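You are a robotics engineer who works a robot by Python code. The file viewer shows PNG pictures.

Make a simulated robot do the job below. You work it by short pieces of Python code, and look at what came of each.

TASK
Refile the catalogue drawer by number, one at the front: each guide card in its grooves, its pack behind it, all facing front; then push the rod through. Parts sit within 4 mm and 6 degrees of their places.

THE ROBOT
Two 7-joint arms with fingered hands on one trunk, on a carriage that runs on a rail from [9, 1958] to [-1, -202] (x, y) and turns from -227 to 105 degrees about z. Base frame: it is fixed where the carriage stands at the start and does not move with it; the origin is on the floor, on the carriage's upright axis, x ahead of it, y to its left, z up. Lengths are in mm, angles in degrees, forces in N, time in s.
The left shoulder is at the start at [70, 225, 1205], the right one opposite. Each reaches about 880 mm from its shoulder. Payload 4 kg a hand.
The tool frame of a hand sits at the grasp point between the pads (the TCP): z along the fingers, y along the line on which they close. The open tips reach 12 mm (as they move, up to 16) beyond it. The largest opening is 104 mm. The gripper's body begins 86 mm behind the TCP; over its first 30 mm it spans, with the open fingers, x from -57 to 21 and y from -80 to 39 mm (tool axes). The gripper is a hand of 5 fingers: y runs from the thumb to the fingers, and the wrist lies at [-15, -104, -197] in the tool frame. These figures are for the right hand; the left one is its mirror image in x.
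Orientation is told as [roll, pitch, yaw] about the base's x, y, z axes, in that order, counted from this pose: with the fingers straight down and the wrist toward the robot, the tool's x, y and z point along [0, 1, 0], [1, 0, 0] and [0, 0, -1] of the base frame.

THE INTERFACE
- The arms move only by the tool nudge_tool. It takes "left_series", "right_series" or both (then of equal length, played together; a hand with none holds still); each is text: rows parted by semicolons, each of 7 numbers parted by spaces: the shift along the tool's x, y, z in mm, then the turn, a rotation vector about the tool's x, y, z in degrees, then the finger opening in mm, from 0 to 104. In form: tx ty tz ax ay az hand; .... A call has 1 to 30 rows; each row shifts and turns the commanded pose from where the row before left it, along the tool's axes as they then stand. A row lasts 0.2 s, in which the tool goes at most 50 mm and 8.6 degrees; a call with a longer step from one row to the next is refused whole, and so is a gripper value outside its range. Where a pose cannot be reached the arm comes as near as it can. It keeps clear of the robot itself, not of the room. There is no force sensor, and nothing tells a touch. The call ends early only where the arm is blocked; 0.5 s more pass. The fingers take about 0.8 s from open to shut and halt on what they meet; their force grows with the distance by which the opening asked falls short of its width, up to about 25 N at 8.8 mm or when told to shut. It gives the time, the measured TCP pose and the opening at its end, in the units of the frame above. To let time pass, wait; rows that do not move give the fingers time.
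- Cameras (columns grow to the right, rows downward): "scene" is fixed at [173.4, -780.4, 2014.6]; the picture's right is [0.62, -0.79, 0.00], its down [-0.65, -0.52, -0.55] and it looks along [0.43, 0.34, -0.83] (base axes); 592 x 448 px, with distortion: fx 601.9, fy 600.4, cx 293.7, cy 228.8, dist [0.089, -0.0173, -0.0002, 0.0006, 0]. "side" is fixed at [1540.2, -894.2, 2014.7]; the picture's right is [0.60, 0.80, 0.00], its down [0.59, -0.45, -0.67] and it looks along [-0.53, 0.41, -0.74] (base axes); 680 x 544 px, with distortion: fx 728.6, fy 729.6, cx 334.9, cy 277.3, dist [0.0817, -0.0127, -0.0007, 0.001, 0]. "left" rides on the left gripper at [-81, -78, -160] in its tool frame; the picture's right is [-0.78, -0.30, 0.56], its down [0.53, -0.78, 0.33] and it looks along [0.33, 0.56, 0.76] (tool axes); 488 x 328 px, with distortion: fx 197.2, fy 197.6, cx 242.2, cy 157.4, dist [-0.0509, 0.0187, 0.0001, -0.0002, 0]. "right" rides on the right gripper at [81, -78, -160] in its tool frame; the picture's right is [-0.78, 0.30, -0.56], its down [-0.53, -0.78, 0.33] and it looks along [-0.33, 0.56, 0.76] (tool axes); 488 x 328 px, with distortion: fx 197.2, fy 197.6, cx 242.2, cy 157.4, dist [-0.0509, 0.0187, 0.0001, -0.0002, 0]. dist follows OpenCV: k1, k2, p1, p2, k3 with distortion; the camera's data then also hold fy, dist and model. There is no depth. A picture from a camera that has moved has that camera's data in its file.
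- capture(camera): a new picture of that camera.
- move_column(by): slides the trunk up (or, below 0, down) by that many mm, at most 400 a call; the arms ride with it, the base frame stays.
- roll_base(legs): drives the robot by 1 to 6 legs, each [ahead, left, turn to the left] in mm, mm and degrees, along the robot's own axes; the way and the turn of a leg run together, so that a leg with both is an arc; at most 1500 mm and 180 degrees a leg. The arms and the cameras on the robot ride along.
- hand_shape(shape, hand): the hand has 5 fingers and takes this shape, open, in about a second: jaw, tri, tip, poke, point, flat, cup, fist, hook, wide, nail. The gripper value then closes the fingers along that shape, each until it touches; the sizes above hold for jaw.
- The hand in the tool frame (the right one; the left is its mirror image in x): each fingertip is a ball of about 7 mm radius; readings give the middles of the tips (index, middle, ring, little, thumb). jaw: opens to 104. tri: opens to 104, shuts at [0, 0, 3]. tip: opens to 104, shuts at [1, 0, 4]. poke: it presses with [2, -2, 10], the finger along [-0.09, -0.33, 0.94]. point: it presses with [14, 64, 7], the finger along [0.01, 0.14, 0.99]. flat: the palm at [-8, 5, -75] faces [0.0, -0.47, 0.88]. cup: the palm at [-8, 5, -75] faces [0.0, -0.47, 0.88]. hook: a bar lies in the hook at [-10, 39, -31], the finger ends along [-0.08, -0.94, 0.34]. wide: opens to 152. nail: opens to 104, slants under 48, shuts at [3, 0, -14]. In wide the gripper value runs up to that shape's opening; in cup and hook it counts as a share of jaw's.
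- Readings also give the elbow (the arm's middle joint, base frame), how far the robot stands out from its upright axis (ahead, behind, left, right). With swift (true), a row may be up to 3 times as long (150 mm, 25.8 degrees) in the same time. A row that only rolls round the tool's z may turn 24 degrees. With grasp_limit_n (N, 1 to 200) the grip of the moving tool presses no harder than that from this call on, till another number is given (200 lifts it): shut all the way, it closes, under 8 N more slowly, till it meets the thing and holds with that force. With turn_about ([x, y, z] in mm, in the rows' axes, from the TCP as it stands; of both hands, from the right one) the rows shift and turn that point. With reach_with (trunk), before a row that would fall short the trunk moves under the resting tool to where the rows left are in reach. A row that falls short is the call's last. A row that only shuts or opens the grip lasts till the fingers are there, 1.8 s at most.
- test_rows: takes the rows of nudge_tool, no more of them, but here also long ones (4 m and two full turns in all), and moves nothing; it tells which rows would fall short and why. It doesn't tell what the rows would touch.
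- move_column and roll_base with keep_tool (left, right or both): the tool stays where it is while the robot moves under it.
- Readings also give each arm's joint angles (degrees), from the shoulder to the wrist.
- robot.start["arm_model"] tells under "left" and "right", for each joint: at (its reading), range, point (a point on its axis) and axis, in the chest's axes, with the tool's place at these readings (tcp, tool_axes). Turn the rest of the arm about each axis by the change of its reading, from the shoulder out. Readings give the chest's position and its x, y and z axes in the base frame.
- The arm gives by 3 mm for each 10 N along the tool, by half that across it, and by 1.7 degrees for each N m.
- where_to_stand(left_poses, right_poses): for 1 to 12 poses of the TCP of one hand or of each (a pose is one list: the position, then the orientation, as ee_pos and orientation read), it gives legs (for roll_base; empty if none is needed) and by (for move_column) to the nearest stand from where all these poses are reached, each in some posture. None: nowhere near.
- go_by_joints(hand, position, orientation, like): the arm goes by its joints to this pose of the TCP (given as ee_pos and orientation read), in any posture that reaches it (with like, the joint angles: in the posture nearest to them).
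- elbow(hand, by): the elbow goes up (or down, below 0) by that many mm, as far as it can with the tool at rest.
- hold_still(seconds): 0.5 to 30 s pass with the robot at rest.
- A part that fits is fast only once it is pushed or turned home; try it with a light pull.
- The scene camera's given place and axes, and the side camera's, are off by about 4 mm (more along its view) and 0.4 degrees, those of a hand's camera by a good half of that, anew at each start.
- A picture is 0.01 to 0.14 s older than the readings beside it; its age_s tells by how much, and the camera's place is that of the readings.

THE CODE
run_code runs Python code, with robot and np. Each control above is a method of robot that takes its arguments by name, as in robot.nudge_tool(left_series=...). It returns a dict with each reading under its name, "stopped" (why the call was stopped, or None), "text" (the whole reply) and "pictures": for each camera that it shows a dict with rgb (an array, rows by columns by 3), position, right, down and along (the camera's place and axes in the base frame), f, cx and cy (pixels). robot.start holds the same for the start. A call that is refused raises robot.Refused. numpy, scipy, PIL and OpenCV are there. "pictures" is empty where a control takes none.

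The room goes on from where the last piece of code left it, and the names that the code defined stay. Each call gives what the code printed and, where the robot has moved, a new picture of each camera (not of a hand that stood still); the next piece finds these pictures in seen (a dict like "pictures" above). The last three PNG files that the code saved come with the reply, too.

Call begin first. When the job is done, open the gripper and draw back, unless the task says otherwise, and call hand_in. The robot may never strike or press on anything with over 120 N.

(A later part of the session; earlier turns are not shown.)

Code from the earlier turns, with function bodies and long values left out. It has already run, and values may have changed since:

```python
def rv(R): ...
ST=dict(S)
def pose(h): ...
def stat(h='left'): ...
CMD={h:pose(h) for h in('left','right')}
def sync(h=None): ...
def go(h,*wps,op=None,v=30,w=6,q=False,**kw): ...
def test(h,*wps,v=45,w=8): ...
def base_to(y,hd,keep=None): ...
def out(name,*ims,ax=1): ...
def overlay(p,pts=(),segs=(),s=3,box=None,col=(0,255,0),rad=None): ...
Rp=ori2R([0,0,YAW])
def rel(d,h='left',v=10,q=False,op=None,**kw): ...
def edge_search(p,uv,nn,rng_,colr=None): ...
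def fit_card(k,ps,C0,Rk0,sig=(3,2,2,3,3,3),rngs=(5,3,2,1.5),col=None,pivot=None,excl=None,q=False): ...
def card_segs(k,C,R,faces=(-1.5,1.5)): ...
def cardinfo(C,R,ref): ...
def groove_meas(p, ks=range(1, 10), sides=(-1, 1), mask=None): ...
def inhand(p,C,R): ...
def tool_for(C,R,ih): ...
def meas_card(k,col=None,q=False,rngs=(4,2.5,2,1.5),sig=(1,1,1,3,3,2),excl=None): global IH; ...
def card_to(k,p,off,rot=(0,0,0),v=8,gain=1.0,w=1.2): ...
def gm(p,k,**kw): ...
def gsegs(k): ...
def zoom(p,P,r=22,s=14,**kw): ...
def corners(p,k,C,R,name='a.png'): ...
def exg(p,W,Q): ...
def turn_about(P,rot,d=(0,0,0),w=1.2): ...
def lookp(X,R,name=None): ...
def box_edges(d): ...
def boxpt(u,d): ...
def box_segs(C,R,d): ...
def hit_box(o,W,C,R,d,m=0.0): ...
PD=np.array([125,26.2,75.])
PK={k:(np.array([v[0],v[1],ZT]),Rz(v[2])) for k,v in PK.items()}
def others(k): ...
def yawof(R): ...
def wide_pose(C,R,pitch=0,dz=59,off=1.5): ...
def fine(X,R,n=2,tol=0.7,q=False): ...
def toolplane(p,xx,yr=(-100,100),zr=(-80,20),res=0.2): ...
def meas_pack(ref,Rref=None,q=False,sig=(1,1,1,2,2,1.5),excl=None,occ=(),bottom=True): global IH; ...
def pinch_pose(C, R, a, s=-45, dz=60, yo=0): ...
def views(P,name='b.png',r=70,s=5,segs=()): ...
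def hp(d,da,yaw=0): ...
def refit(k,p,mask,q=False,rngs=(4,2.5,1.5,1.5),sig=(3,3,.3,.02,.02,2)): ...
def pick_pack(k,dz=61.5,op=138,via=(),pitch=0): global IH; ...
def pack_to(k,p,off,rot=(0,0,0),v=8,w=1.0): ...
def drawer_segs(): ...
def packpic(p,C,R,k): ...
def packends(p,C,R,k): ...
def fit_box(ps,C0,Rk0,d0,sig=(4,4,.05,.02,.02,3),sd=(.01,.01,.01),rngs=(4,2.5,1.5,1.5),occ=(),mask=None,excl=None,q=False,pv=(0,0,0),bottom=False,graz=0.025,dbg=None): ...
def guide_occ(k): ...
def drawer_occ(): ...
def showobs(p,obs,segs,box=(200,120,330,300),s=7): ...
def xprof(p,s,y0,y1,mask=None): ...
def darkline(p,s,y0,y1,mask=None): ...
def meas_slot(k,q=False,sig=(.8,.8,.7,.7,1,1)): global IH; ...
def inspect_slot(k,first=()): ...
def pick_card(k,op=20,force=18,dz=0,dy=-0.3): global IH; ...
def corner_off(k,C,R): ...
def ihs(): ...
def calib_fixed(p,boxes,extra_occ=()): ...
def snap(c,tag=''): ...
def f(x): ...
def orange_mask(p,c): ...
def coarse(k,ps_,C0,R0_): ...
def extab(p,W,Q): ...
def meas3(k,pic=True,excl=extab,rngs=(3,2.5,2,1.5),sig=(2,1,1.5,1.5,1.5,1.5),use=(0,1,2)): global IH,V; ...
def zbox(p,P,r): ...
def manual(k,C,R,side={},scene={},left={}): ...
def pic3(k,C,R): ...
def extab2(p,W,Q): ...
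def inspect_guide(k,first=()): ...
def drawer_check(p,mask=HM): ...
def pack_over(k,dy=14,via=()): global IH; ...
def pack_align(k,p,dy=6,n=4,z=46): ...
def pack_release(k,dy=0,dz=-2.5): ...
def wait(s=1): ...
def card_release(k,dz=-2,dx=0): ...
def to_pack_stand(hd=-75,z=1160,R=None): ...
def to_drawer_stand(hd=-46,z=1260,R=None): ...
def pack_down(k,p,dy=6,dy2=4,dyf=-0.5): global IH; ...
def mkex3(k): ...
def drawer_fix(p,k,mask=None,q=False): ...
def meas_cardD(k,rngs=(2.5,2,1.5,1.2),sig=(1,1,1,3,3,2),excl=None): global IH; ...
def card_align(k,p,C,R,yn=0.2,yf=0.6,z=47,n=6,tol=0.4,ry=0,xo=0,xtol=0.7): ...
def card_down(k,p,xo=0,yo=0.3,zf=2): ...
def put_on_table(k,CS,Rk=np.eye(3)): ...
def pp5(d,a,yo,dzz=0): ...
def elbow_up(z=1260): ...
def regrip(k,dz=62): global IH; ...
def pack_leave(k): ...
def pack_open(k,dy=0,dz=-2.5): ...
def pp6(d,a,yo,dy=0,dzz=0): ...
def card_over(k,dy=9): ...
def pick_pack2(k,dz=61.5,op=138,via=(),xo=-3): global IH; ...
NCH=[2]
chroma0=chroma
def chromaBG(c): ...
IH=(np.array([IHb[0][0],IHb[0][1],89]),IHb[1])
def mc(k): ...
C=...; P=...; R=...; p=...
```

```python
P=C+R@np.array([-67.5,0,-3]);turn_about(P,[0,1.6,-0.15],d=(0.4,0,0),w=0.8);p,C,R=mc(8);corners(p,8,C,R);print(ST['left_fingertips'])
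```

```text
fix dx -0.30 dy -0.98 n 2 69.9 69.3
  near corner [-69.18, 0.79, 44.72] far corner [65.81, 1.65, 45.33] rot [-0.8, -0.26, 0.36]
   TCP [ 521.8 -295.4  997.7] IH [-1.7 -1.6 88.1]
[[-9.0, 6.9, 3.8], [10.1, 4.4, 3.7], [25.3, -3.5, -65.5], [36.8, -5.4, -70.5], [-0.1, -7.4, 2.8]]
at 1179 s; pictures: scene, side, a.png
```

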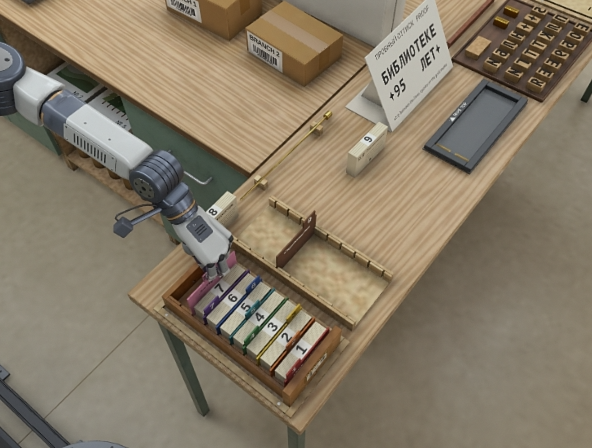

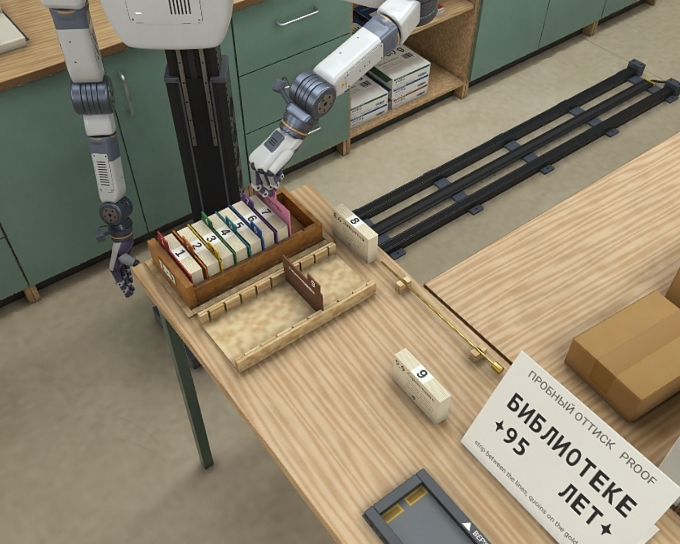

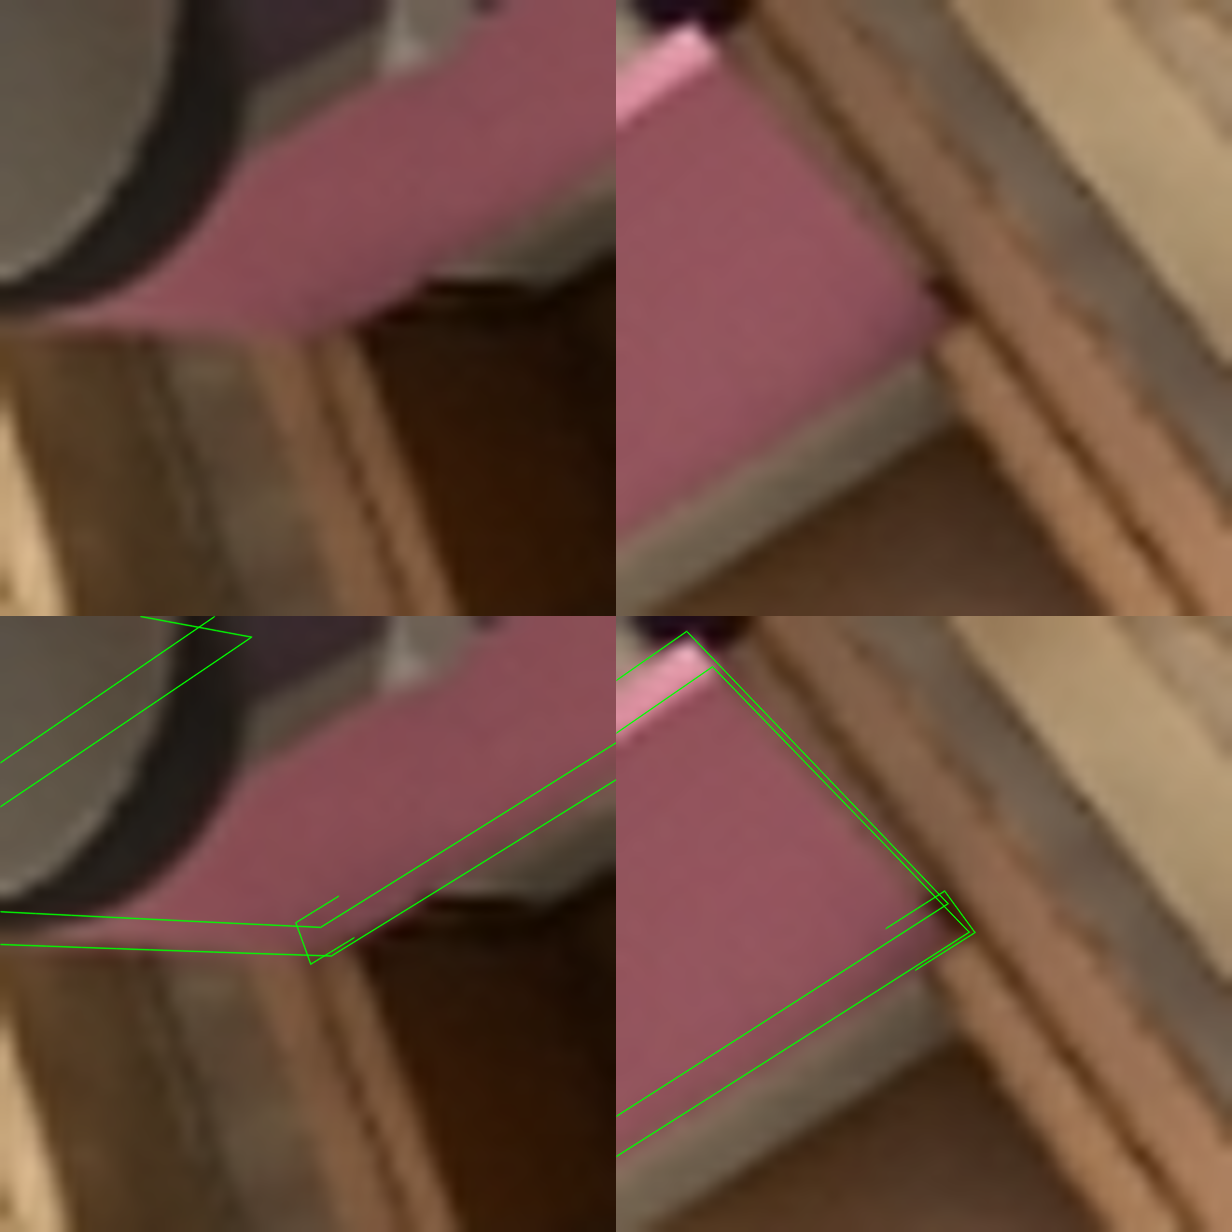

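```python
IH_=IH;rel([0.3,-0.3,-6],v=1.5,q=True);wait(0.8);p,C,R=mc(8);corners(p,8,C,R);print(np.degrees(rv(IH[1]@IH_[1].T)))
```

```text
fix dx -0.30 dy -0.78 n 2 69.9 69.3
  near corner [-69.08, 1.39, 38.83] far corner [65.92, 1.82, 39.23] rot [-0.01, -0.17, 0.18]
   TCP [ 522.4 -296.1  991.6] IH [-2.2 -2.6 88.1]
[ 0.8 -0.1  0.2]
at 1181 s; pictures: scene, left, side, a.png
```

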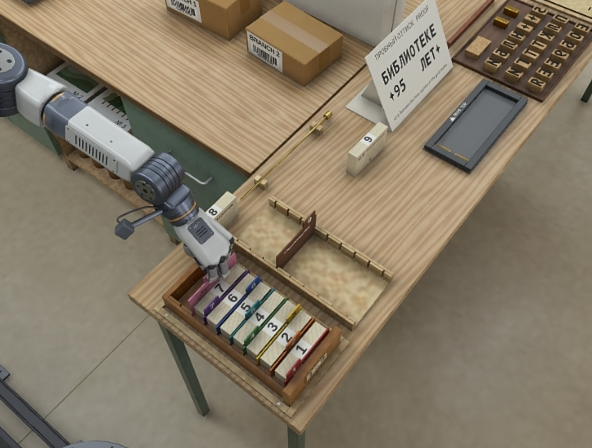

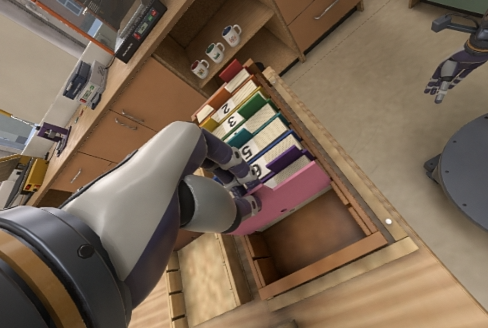

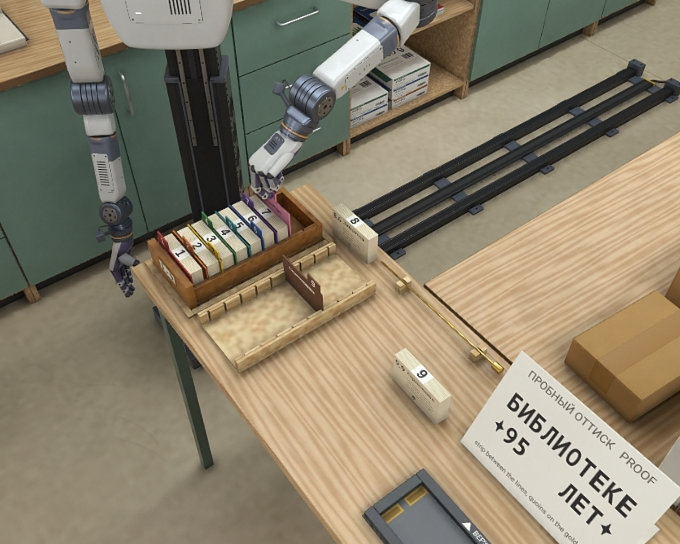

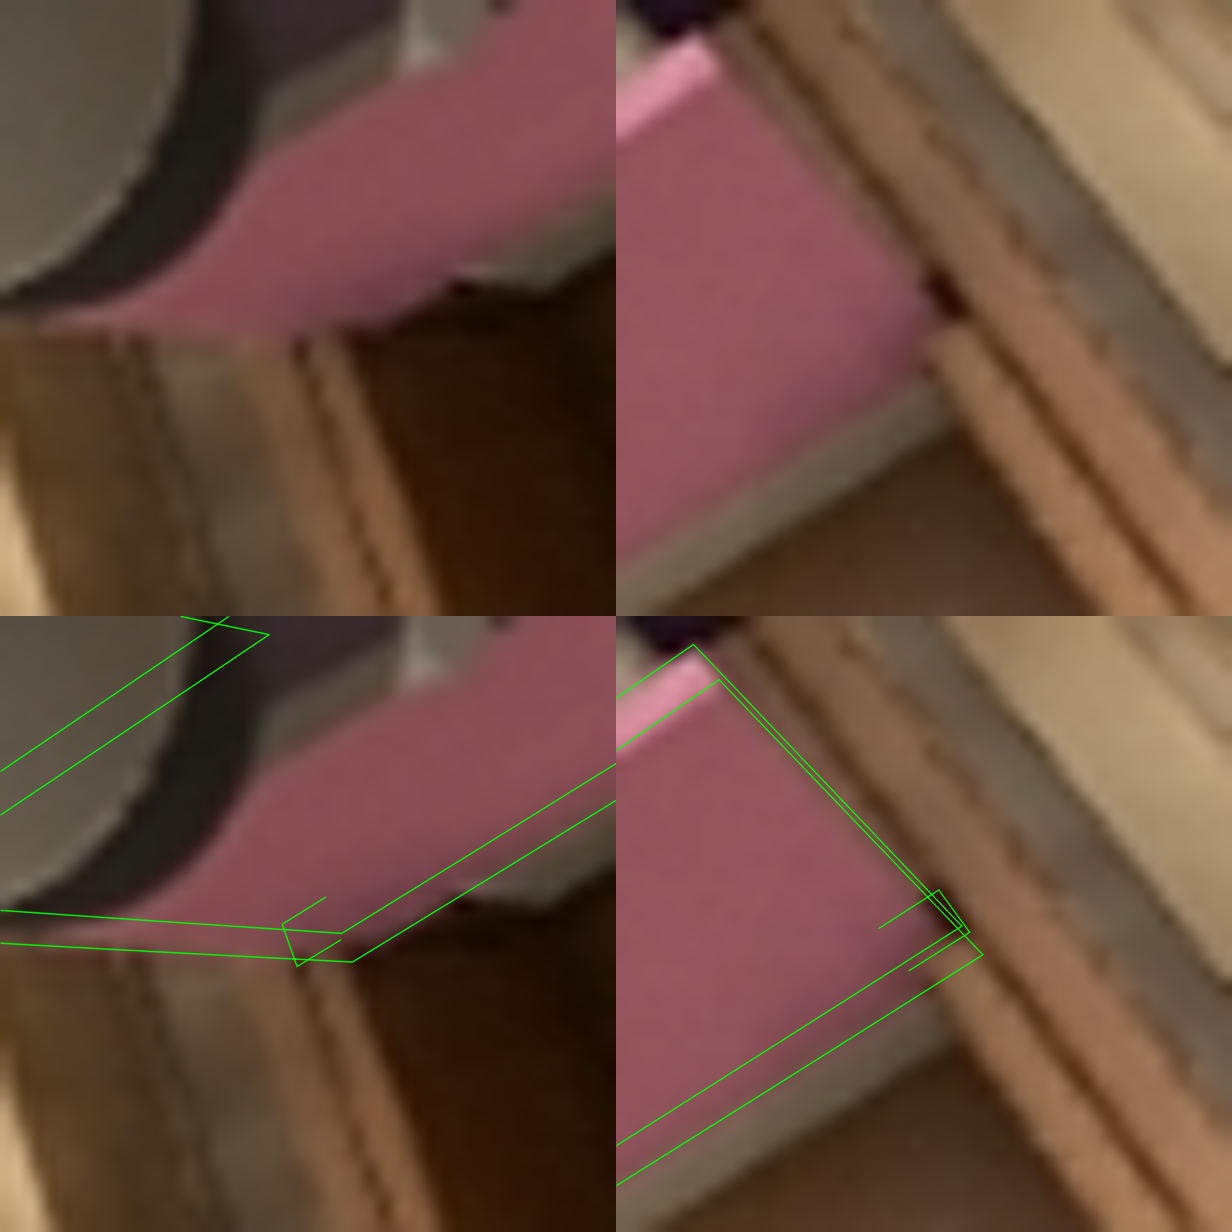

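```python
IH_=IH;card_to(8,p,[-1.3,1.2,21],v=4,w=0.8);p,C,R=mc(8)
if corner_off(8,C,R)[:,2].max()<25:
    IH=(np.r_[IH[0][:2],IH_[0][2]],IH[1]);card_to(8,p,[-1.3,1.2,6],v=4,w=0.8);p,C,R=mc(8)
out('a.png',overlay(p,segs=card_segs(8,C,R),s=7,box=(190,130,360,270)))
```

```text
fix dx -0.50 dy -0.82 n 2 70.1 69.1
  near corner [-68.07, 2.72, 20.66] far corner [66.87, 3.63, 24.51] rot [-0.06, -1.63, 0.38]
   TCP [ 522.1 -295.4  972.7] IH [-0.5 -3.1 85.6]
   fix dx -0.15 dy -0.95 n 2 69.9 69.6
  near corner [-69.07, 3.2, 10.13] far corner [65.93, 3.6, 9.09] rot [0.72, 0.44, 0.16]
   TCP [ 524.4 -296.7  959.3] IH [-1.1 -4.6 85.1]
at 1185 s; pictures: scene, left, side, a.png
```

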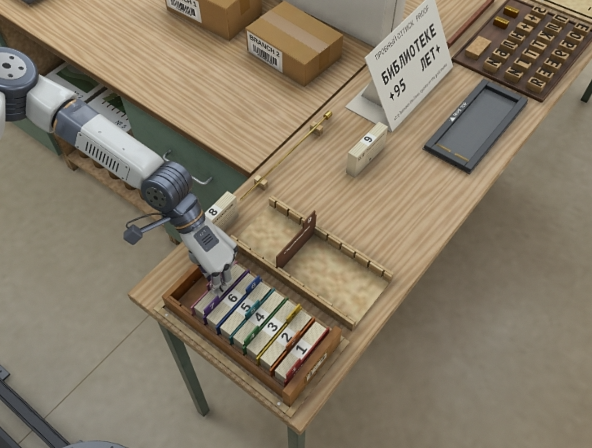

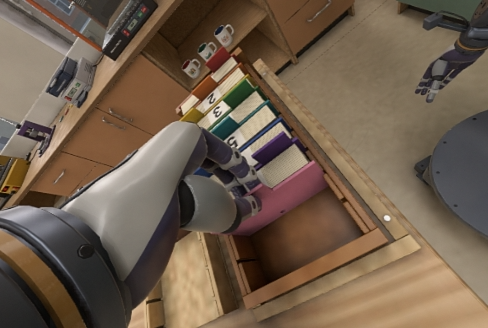

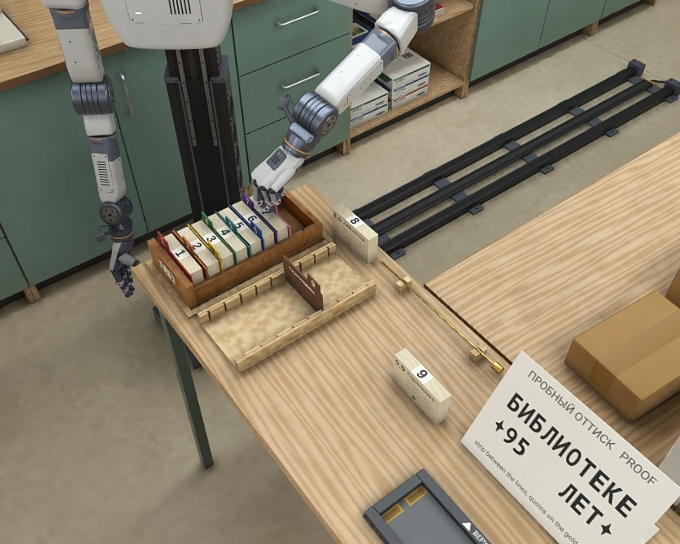

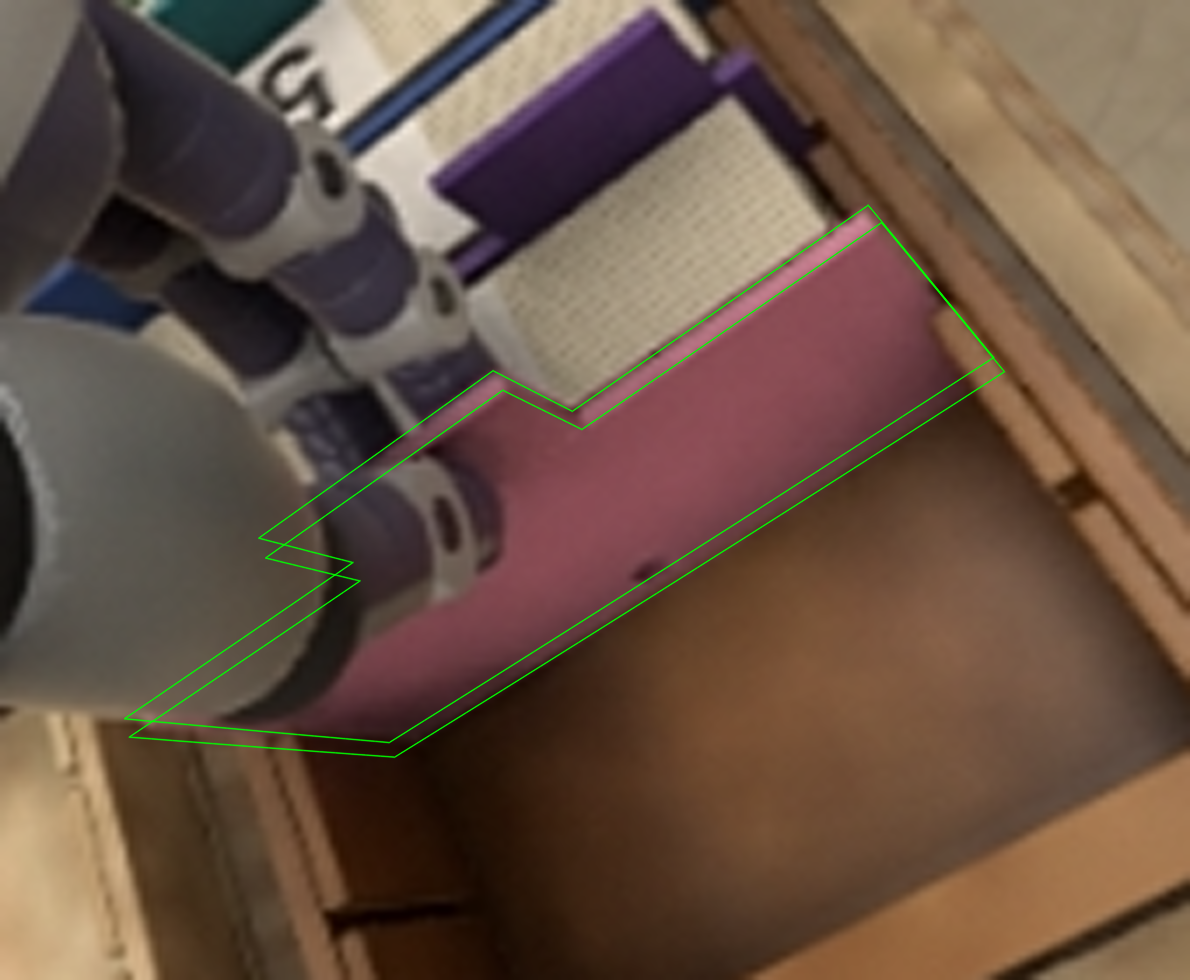

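```python
chroma=chroma0;NCH[0]=2
p=card_release(8,-2.6,0);drawer_check(p)
```

```text
opening 18.2
opening 21.6
  loc n=173 near=27 TCP [590.25, -246.48, 1022.3] reading [589.4, -246.8, 1022.1] drot [0.09, 0.06, -0.12] sig [0.2, 0.22, 0.4, 0.02, 0.02, 0.01]
centre [ 524.2 -295.8  864.5]
dark [[70.3, 70.8, 70.0], [69.3, 68.2, 69.0]]
{(-1, 9): -0.85, (1, 3): -0.25, (1, 9): -1.05}
at 1193 s; pictures: scene, left, side, a.png
```

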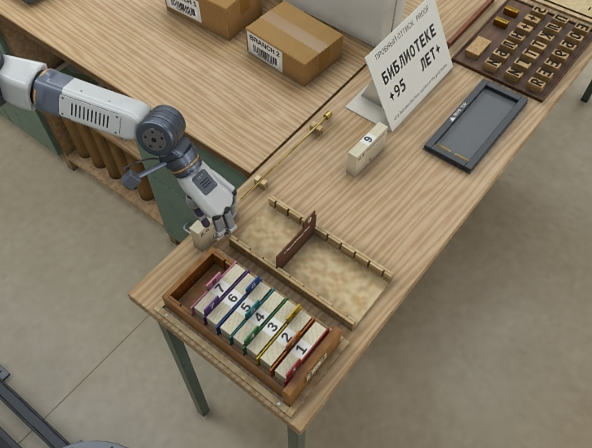

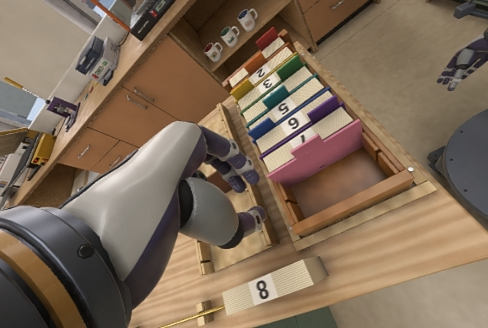

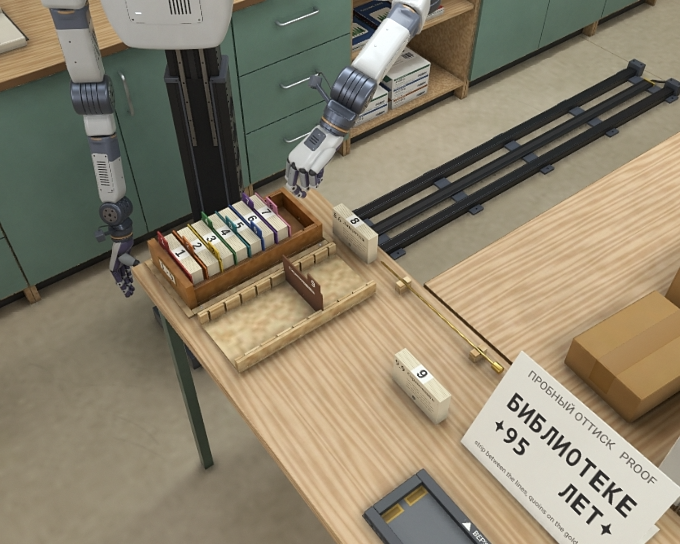

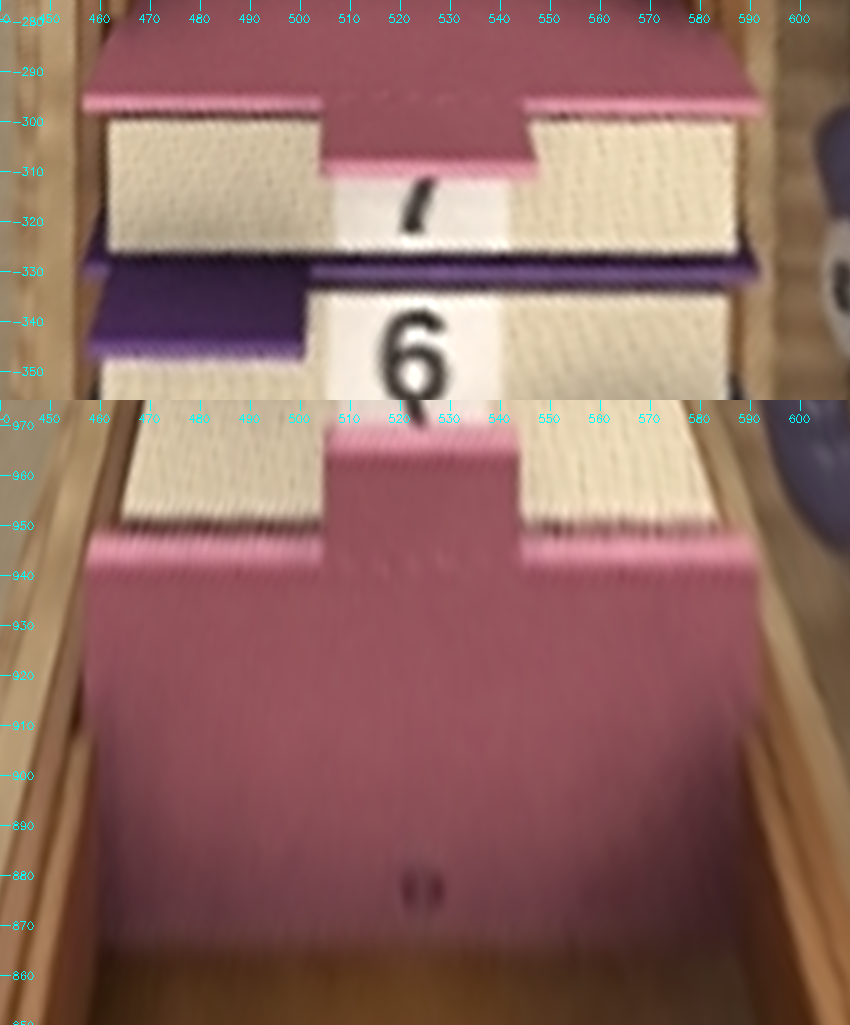

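```python
sync('left');X,R=wide_pose(*PK[8],dz=61.5)
wps=[([620,-220,1045],Rp)]
r=test('left',*wps,(X+[0,0,85],R),(X,R))
if 'every row' in r['text']:
    go('left',*wps,v=25,w=8);p,C,R=pick_pack(8)
```

```text
every row is in reach
left fingertips at the last pose, as now bent (base frame): [[676.0, -184.0, 917.0], [676.0, -166.0, 917.0], [652.0, -151.0, 976.0], [651.0, -140.0, 983.0], [641.0, -175.0, 918.0]]
left t=1196 [ 621.7 -221.4 1045.5] [-0.1 -0.4 -0.4] open 21.6 q [  90.   70. -100.  121.   48.  -82.   93.] elb [ 484.  110. 1288.] base [-2.8, -197.3, -36.4] chest z 1289.7
   err [ 1.7 -1.4  0.5] [-0.1 -0.4 -0. ]
wide 148.6 [[-7.3, 79.0, -11.0], [11.1, 80.6, -11.7], [28.1, 79.4, -14.6], [47.7, 69.1, -27.5], [1.1, -82.6, -13.1]]
opening 138.0
  approach err [ 0.8  0.8 -0.4] [ 0.4  0.1 -0.1]
  approach err [-0.7 -0.6 -1.3] [-0.  -0.2  0.3]
  approach err [ 0.1 -0.   0.2] [ 0.  -0.2  0.5]
opening 121.6
  loc n=121 near=11 TCP [657.12, -173.7, 938.04] reading [656.6, -173.9, 939.0] drot [0.05, 0.03, -0.06] sig [0.22, 0.22, 0.35, 0.02, 0.03, 0.02]
  box [ 657.1 -171.8  875.2] rot [0.81, 0.75, 0.36] sd [0.1, 0.11, 0.24, 0.08, 0.13, 0.07] n [109] med [0.15]
  pack off [-1.58, 1.43, 15.7] rot [0.81, 0.75, 0.4] IH [ 2.  -0.2 62.8] open 122.6
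[[-7.0, 68.7, -3.1], [10.6, 67.6, -3.1], [27.0, 62.9, -0.4], [43.5, 60.9, -21.1], [-0.4, -67.8, -3.2]]
left t=1209 [ 656.6 -173.9  939. ] [-0.1 -0.2  0.4] open 122.6 q [  80.   72. -107.  111.   36.  -65.   96.] elb [ 474.  127. 1264.] base [-2.8, -197.3, -36.4] chest z 1291.0
at 1209 s; pictures: scene, left, side, a.png
```

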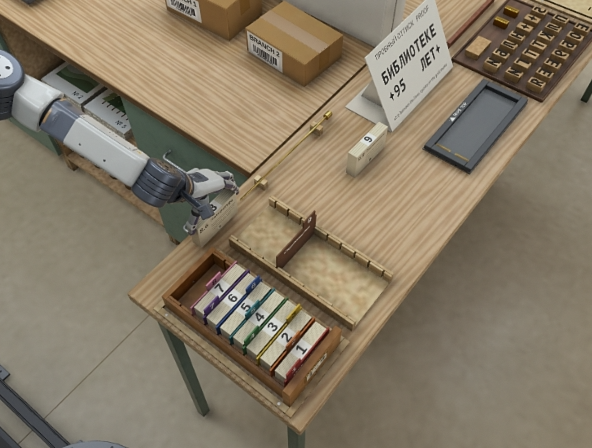

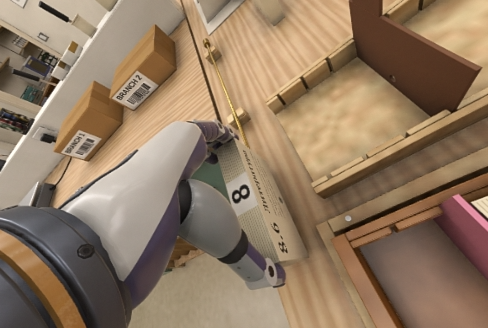

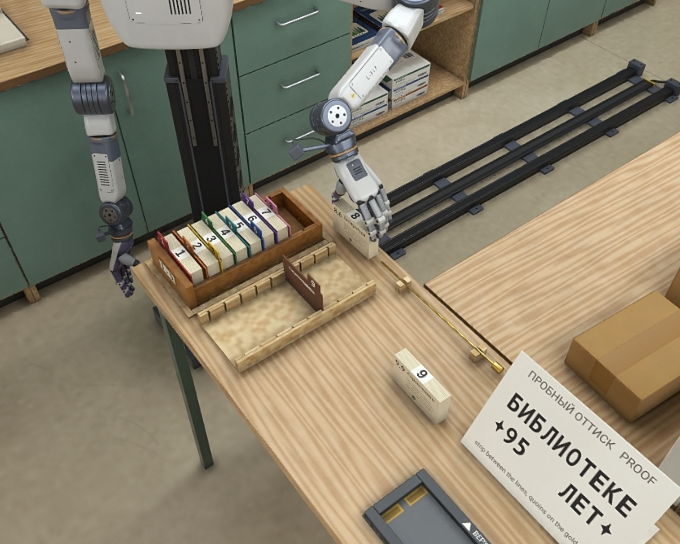

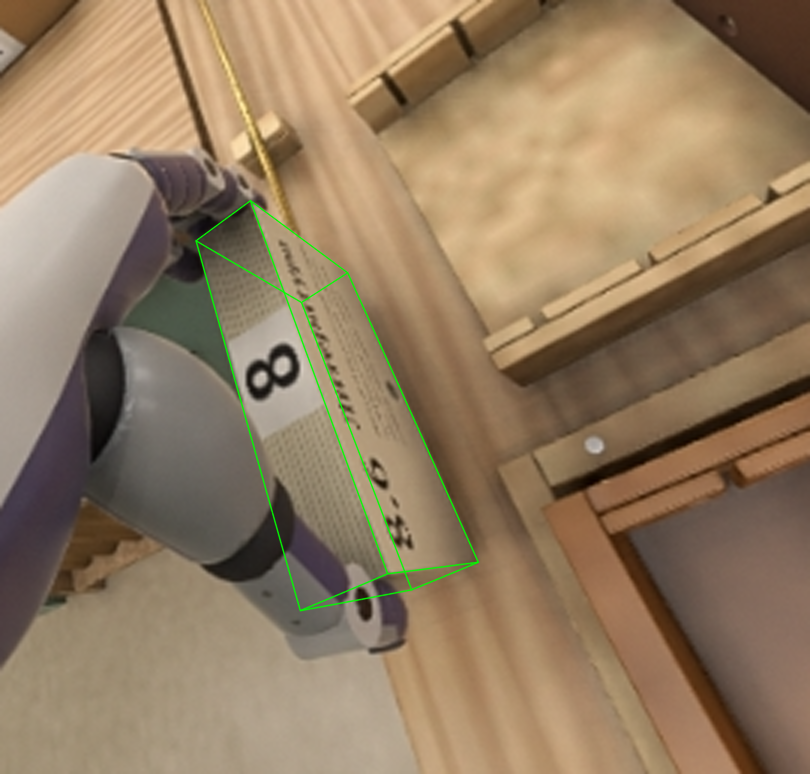

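```python
rel([0,-10,100],v=15,q=True);base_to(-200,-29,keep='left')
p,C,R=pack_over(8)
p,C,R=pack_align(8,p)
out('a.png',showobs(p,p['obs'],box_segs(C,R,PD),box=(190,110,340,310),s=5))
```

```text
[]
left t=1213 [ 657.9 -183.8 1038. ] [-0.5  0.   0.3] open 121.7 q [  91.   62. -101.  111.   49.  -74.   86.] elb [ 462.  132. 1289.] base [-2.2, -198.8, -28.7] chest z 1291.1
  TCP [ 525.2 -266.3  981. ] dl [69.6, 69.7] pack off [ 0.9 13.  53.2] rot [-0.2  0.6 -0.1] IH [ 1.6 -0.6 63.3] open 121.1 n 101
left t=1218 [ 524.4 -265.9  981. ] [-1.  -0.7 -0.6] open 121.1 q [  83.   48. -104.  124.   39.  -89.  113.] elb [ 497.   56. 1256.] base [-2.2, -198.9, -28.7] chest z 1291.1
  TCP [ 523.8 -272.9  975.9] dl [71.0, 71.2] pack off [-0.1  4.9 48.2] rot [-1.2  0.  -0. ] IH [-0.1 -0.7 63.2] open 121.4 n 86
at 1219 s; pictures: scene, right, left, side, a.png
```

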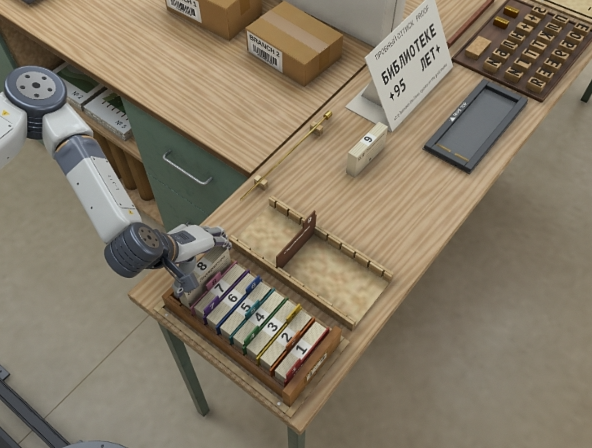

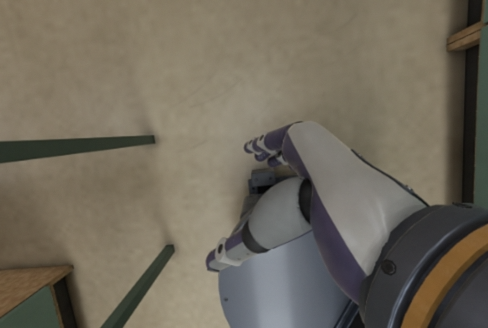

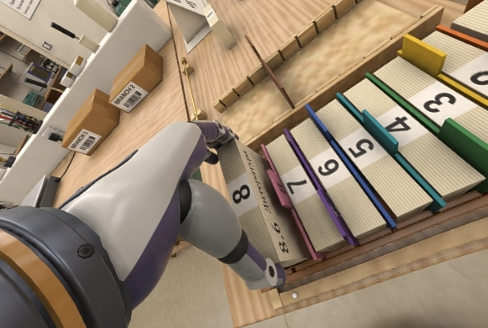

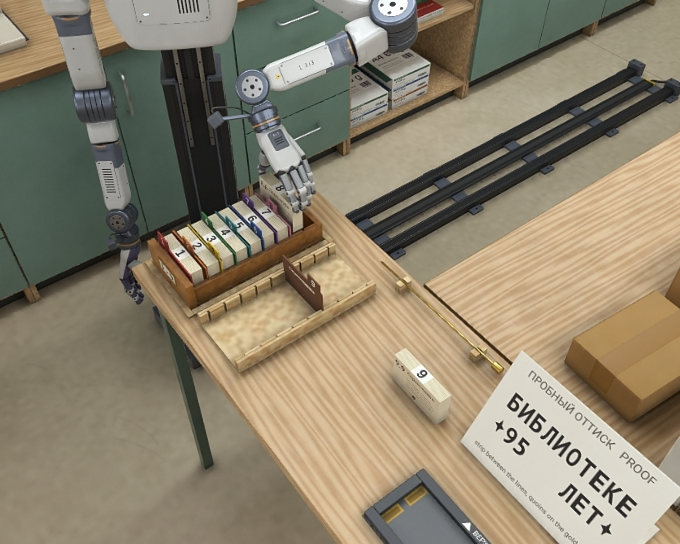

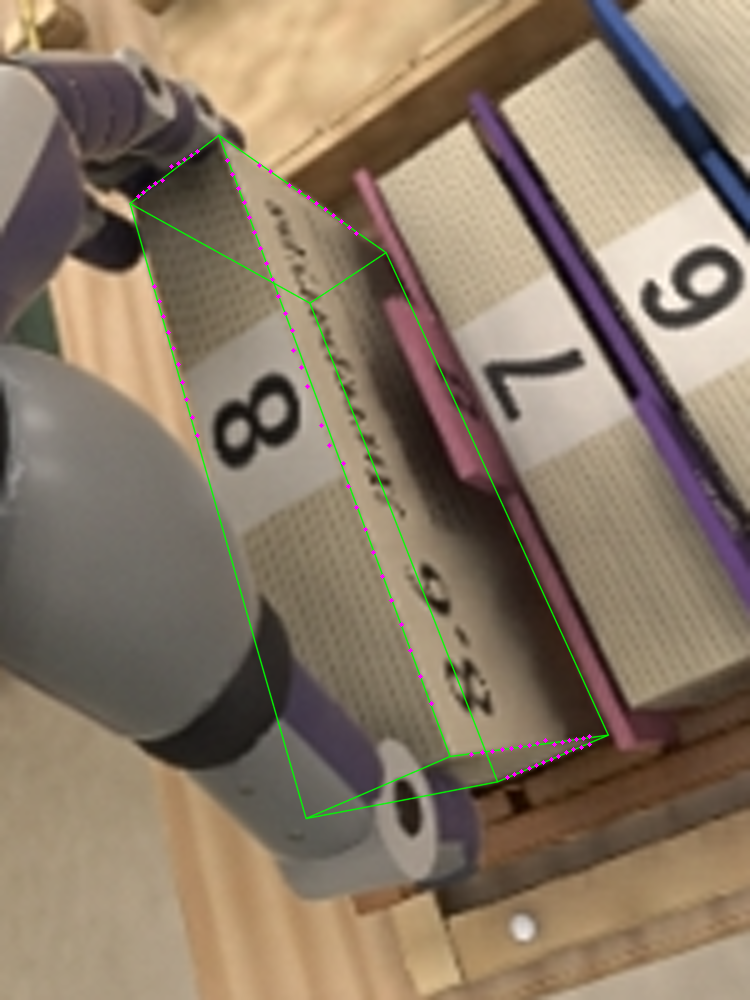

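```python
p,C,R=meas_slot(8);p,C,R=pack_align(8,p,n=3)
p,C,R=pack_down(8,p,dyf=-0.8)
```

```text
TCP [ 523.8 -273.   975.7] dl [71.2, 71.4] pack off [-0.1  4.6 48.1] rot [-1.3  0.   0. ] IH [-0.3 -0.7 63.2] open 121.4 n 85
  TCP [ 524.2 -273.3  972.9] dl [70.2, 70.4] pack off [ 0.8  5.7 45.1] rot [ 0.1 -0.3 -0.3] IH [-0.5 -0.7 63.3] open 121.4 n 82
  TCP [ 523.6 -273.3  973.6] dl [70.5, 70.6] pack off [-0.2  6.2 45.9] rot [ 0.5 -0.1  1.1] IH [ 0.3 -0.7 63.2] open 122.2 n 84
  TCP [ 523.9 -273.7  974.8] dl [70.0, 70.1] pack off [ 0.   5.3 47.3] rot [ 0.   0.  -0.2] IH [-0.2 -0.7 63. ] open 121.6 n 86
  TCP [ 524.  -272.3  963.4] dl [69.8, 69.9] pack off [ 0.3  7.  35.6] rot [ 0.1 -0.1 -0.7] IH [ 0.1 -0.5 63.4] open 121.3 n 81
  TCP [ 523.2 -275.2  932.4] dl [67.0, 70.0] pack off [-1.4  3.8  5.1] rot [0.4 0.4 0. ] IH [ 0.1 -1.  62.8] open 121.3 n 32
  TCP [ 524.3 -278.1  929.5] dl [69.7, 69.9] pack off [0.4 1.1 2. ] rot [ 0.6 -0.1  0. ] IH [-0.  -0.8 63. ] open 121.3 n 30
  by first grip [0.5 1.  1.9]
at 1230 s; pictures: scene, left, side, a.png
```

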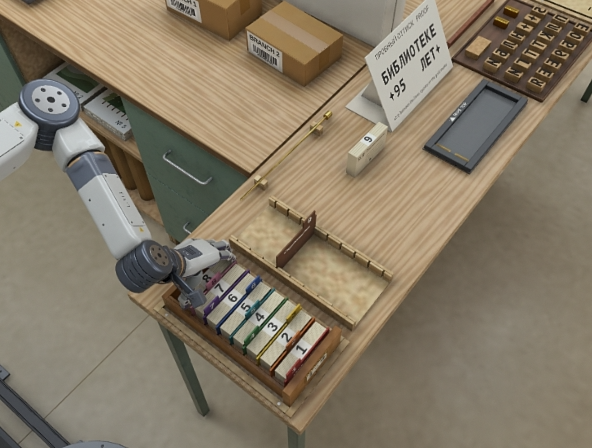

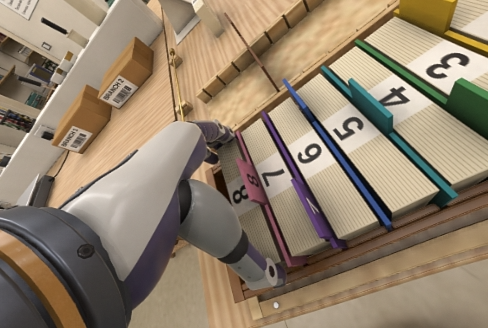

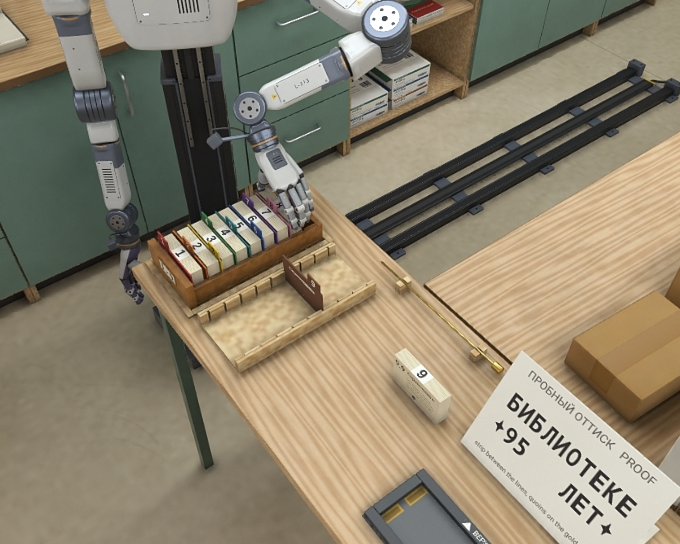

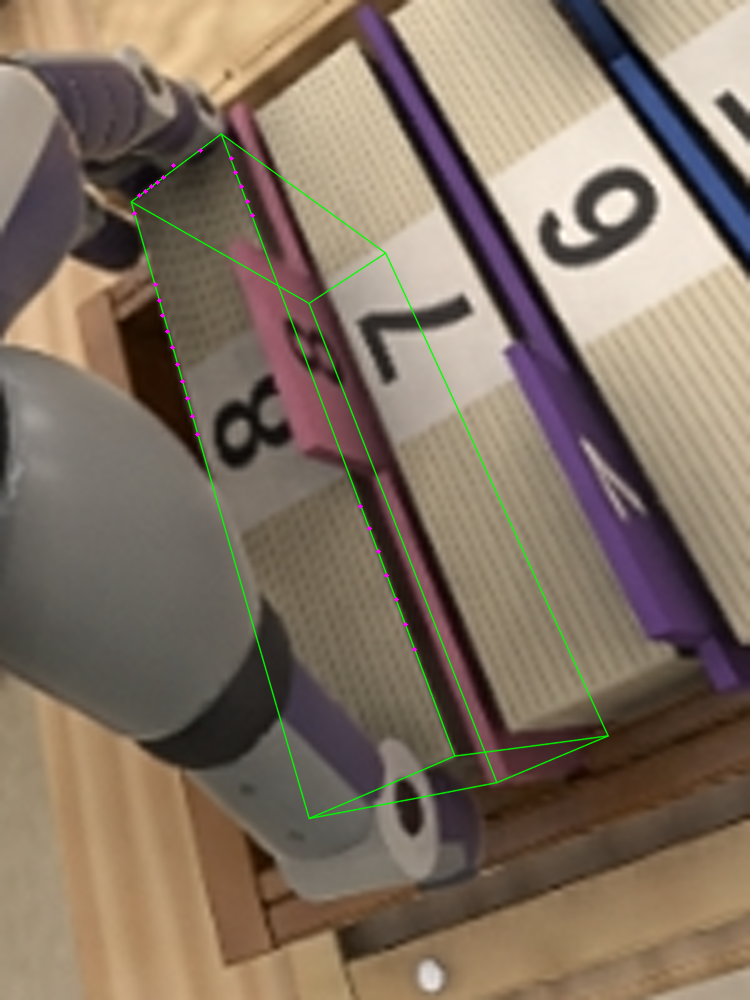

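```python
import inspect
stat()
```

```text
left t=1230 [ 523.6 -279.5  930. ] [ 0.3 -1.1 -0.6] open 121.3 q [  78.   42. -108.  118.   34.  -87.  116.] elb [ 499.   25. 1234.] base [-2.2, -198.9, -28.7] chest z 1291.1
at 1230 s; pictures: none, as the robot has not moved
```

```python
rel([-0.3,-1.6,0],v=1.5,q=True);wait(0.8)
p,C,R=meas_slot(8)
out('a.png',showobs(p,p['obs'],box_segs(C,R,PD),box=(190,110,340,310),s=5))
```

```text
TCP [ 523.6 -282.1  930. ] dl [70.3] pack off [-0.4 -2.8  2.6] rot [ 0.7 -0.   0.2] IH [ 0.1 -0.9 62.9] open 121.4 n 33
at 1232 s; pictures: scene, side, a.png
```

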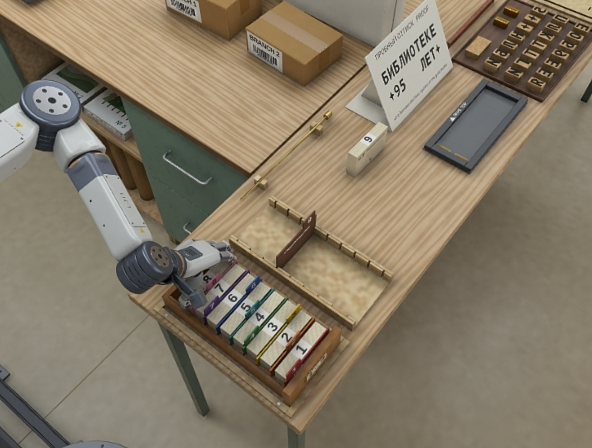

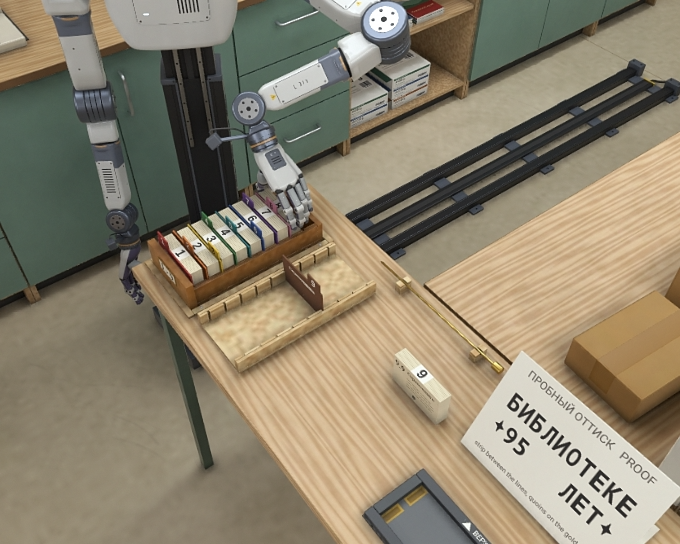

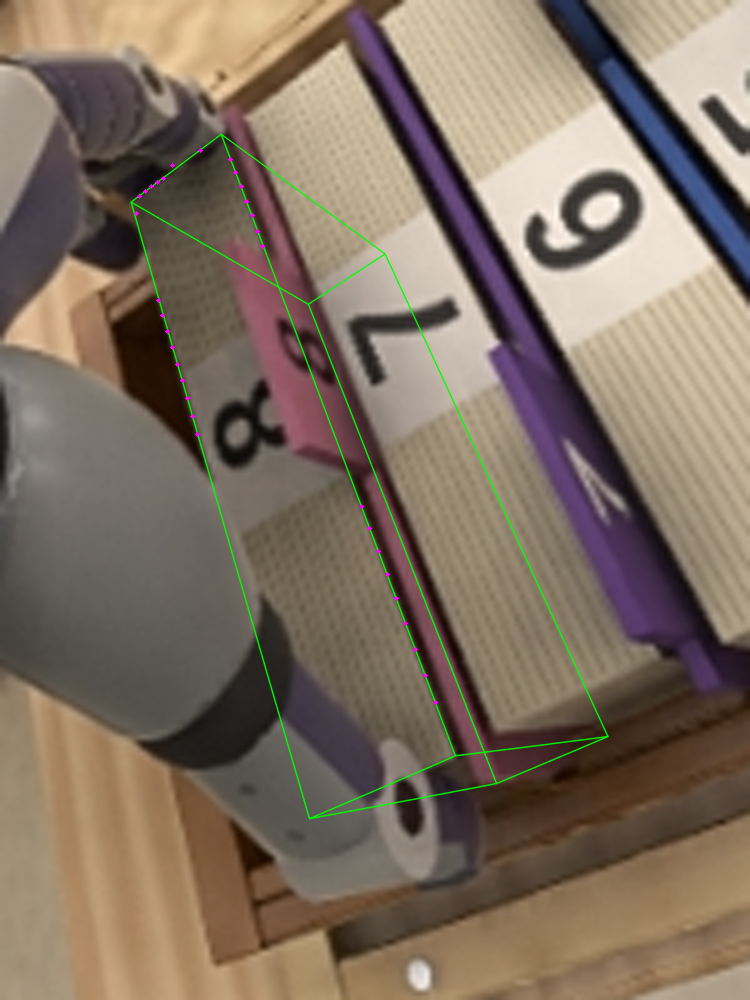

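```python
p=pack_open(8,0.3,-2.2);stat()
```

```text
opening 140.5
  loc n=108 near=7 TCP [523.76, -281.07, 927.91] reading [523.3, -280.6, 927.6] drot [-0.09, 0.12, 0.1] sig [0.25, 0.27, 0.51, 0.03, 0.04, 0.02]
left t=1236 [ 523.3 -280.6  927.6] [ 0.5 -1.2 -1.1] open 140.2 q [  78.   42. -108.  118.   33.  -87.  115.] elb [ 498.   25. 1228.] base [-2.2, -198.9, -28.7] chest z 1291.1
at 1236 s; pictures: scene, left, side, b.png
```

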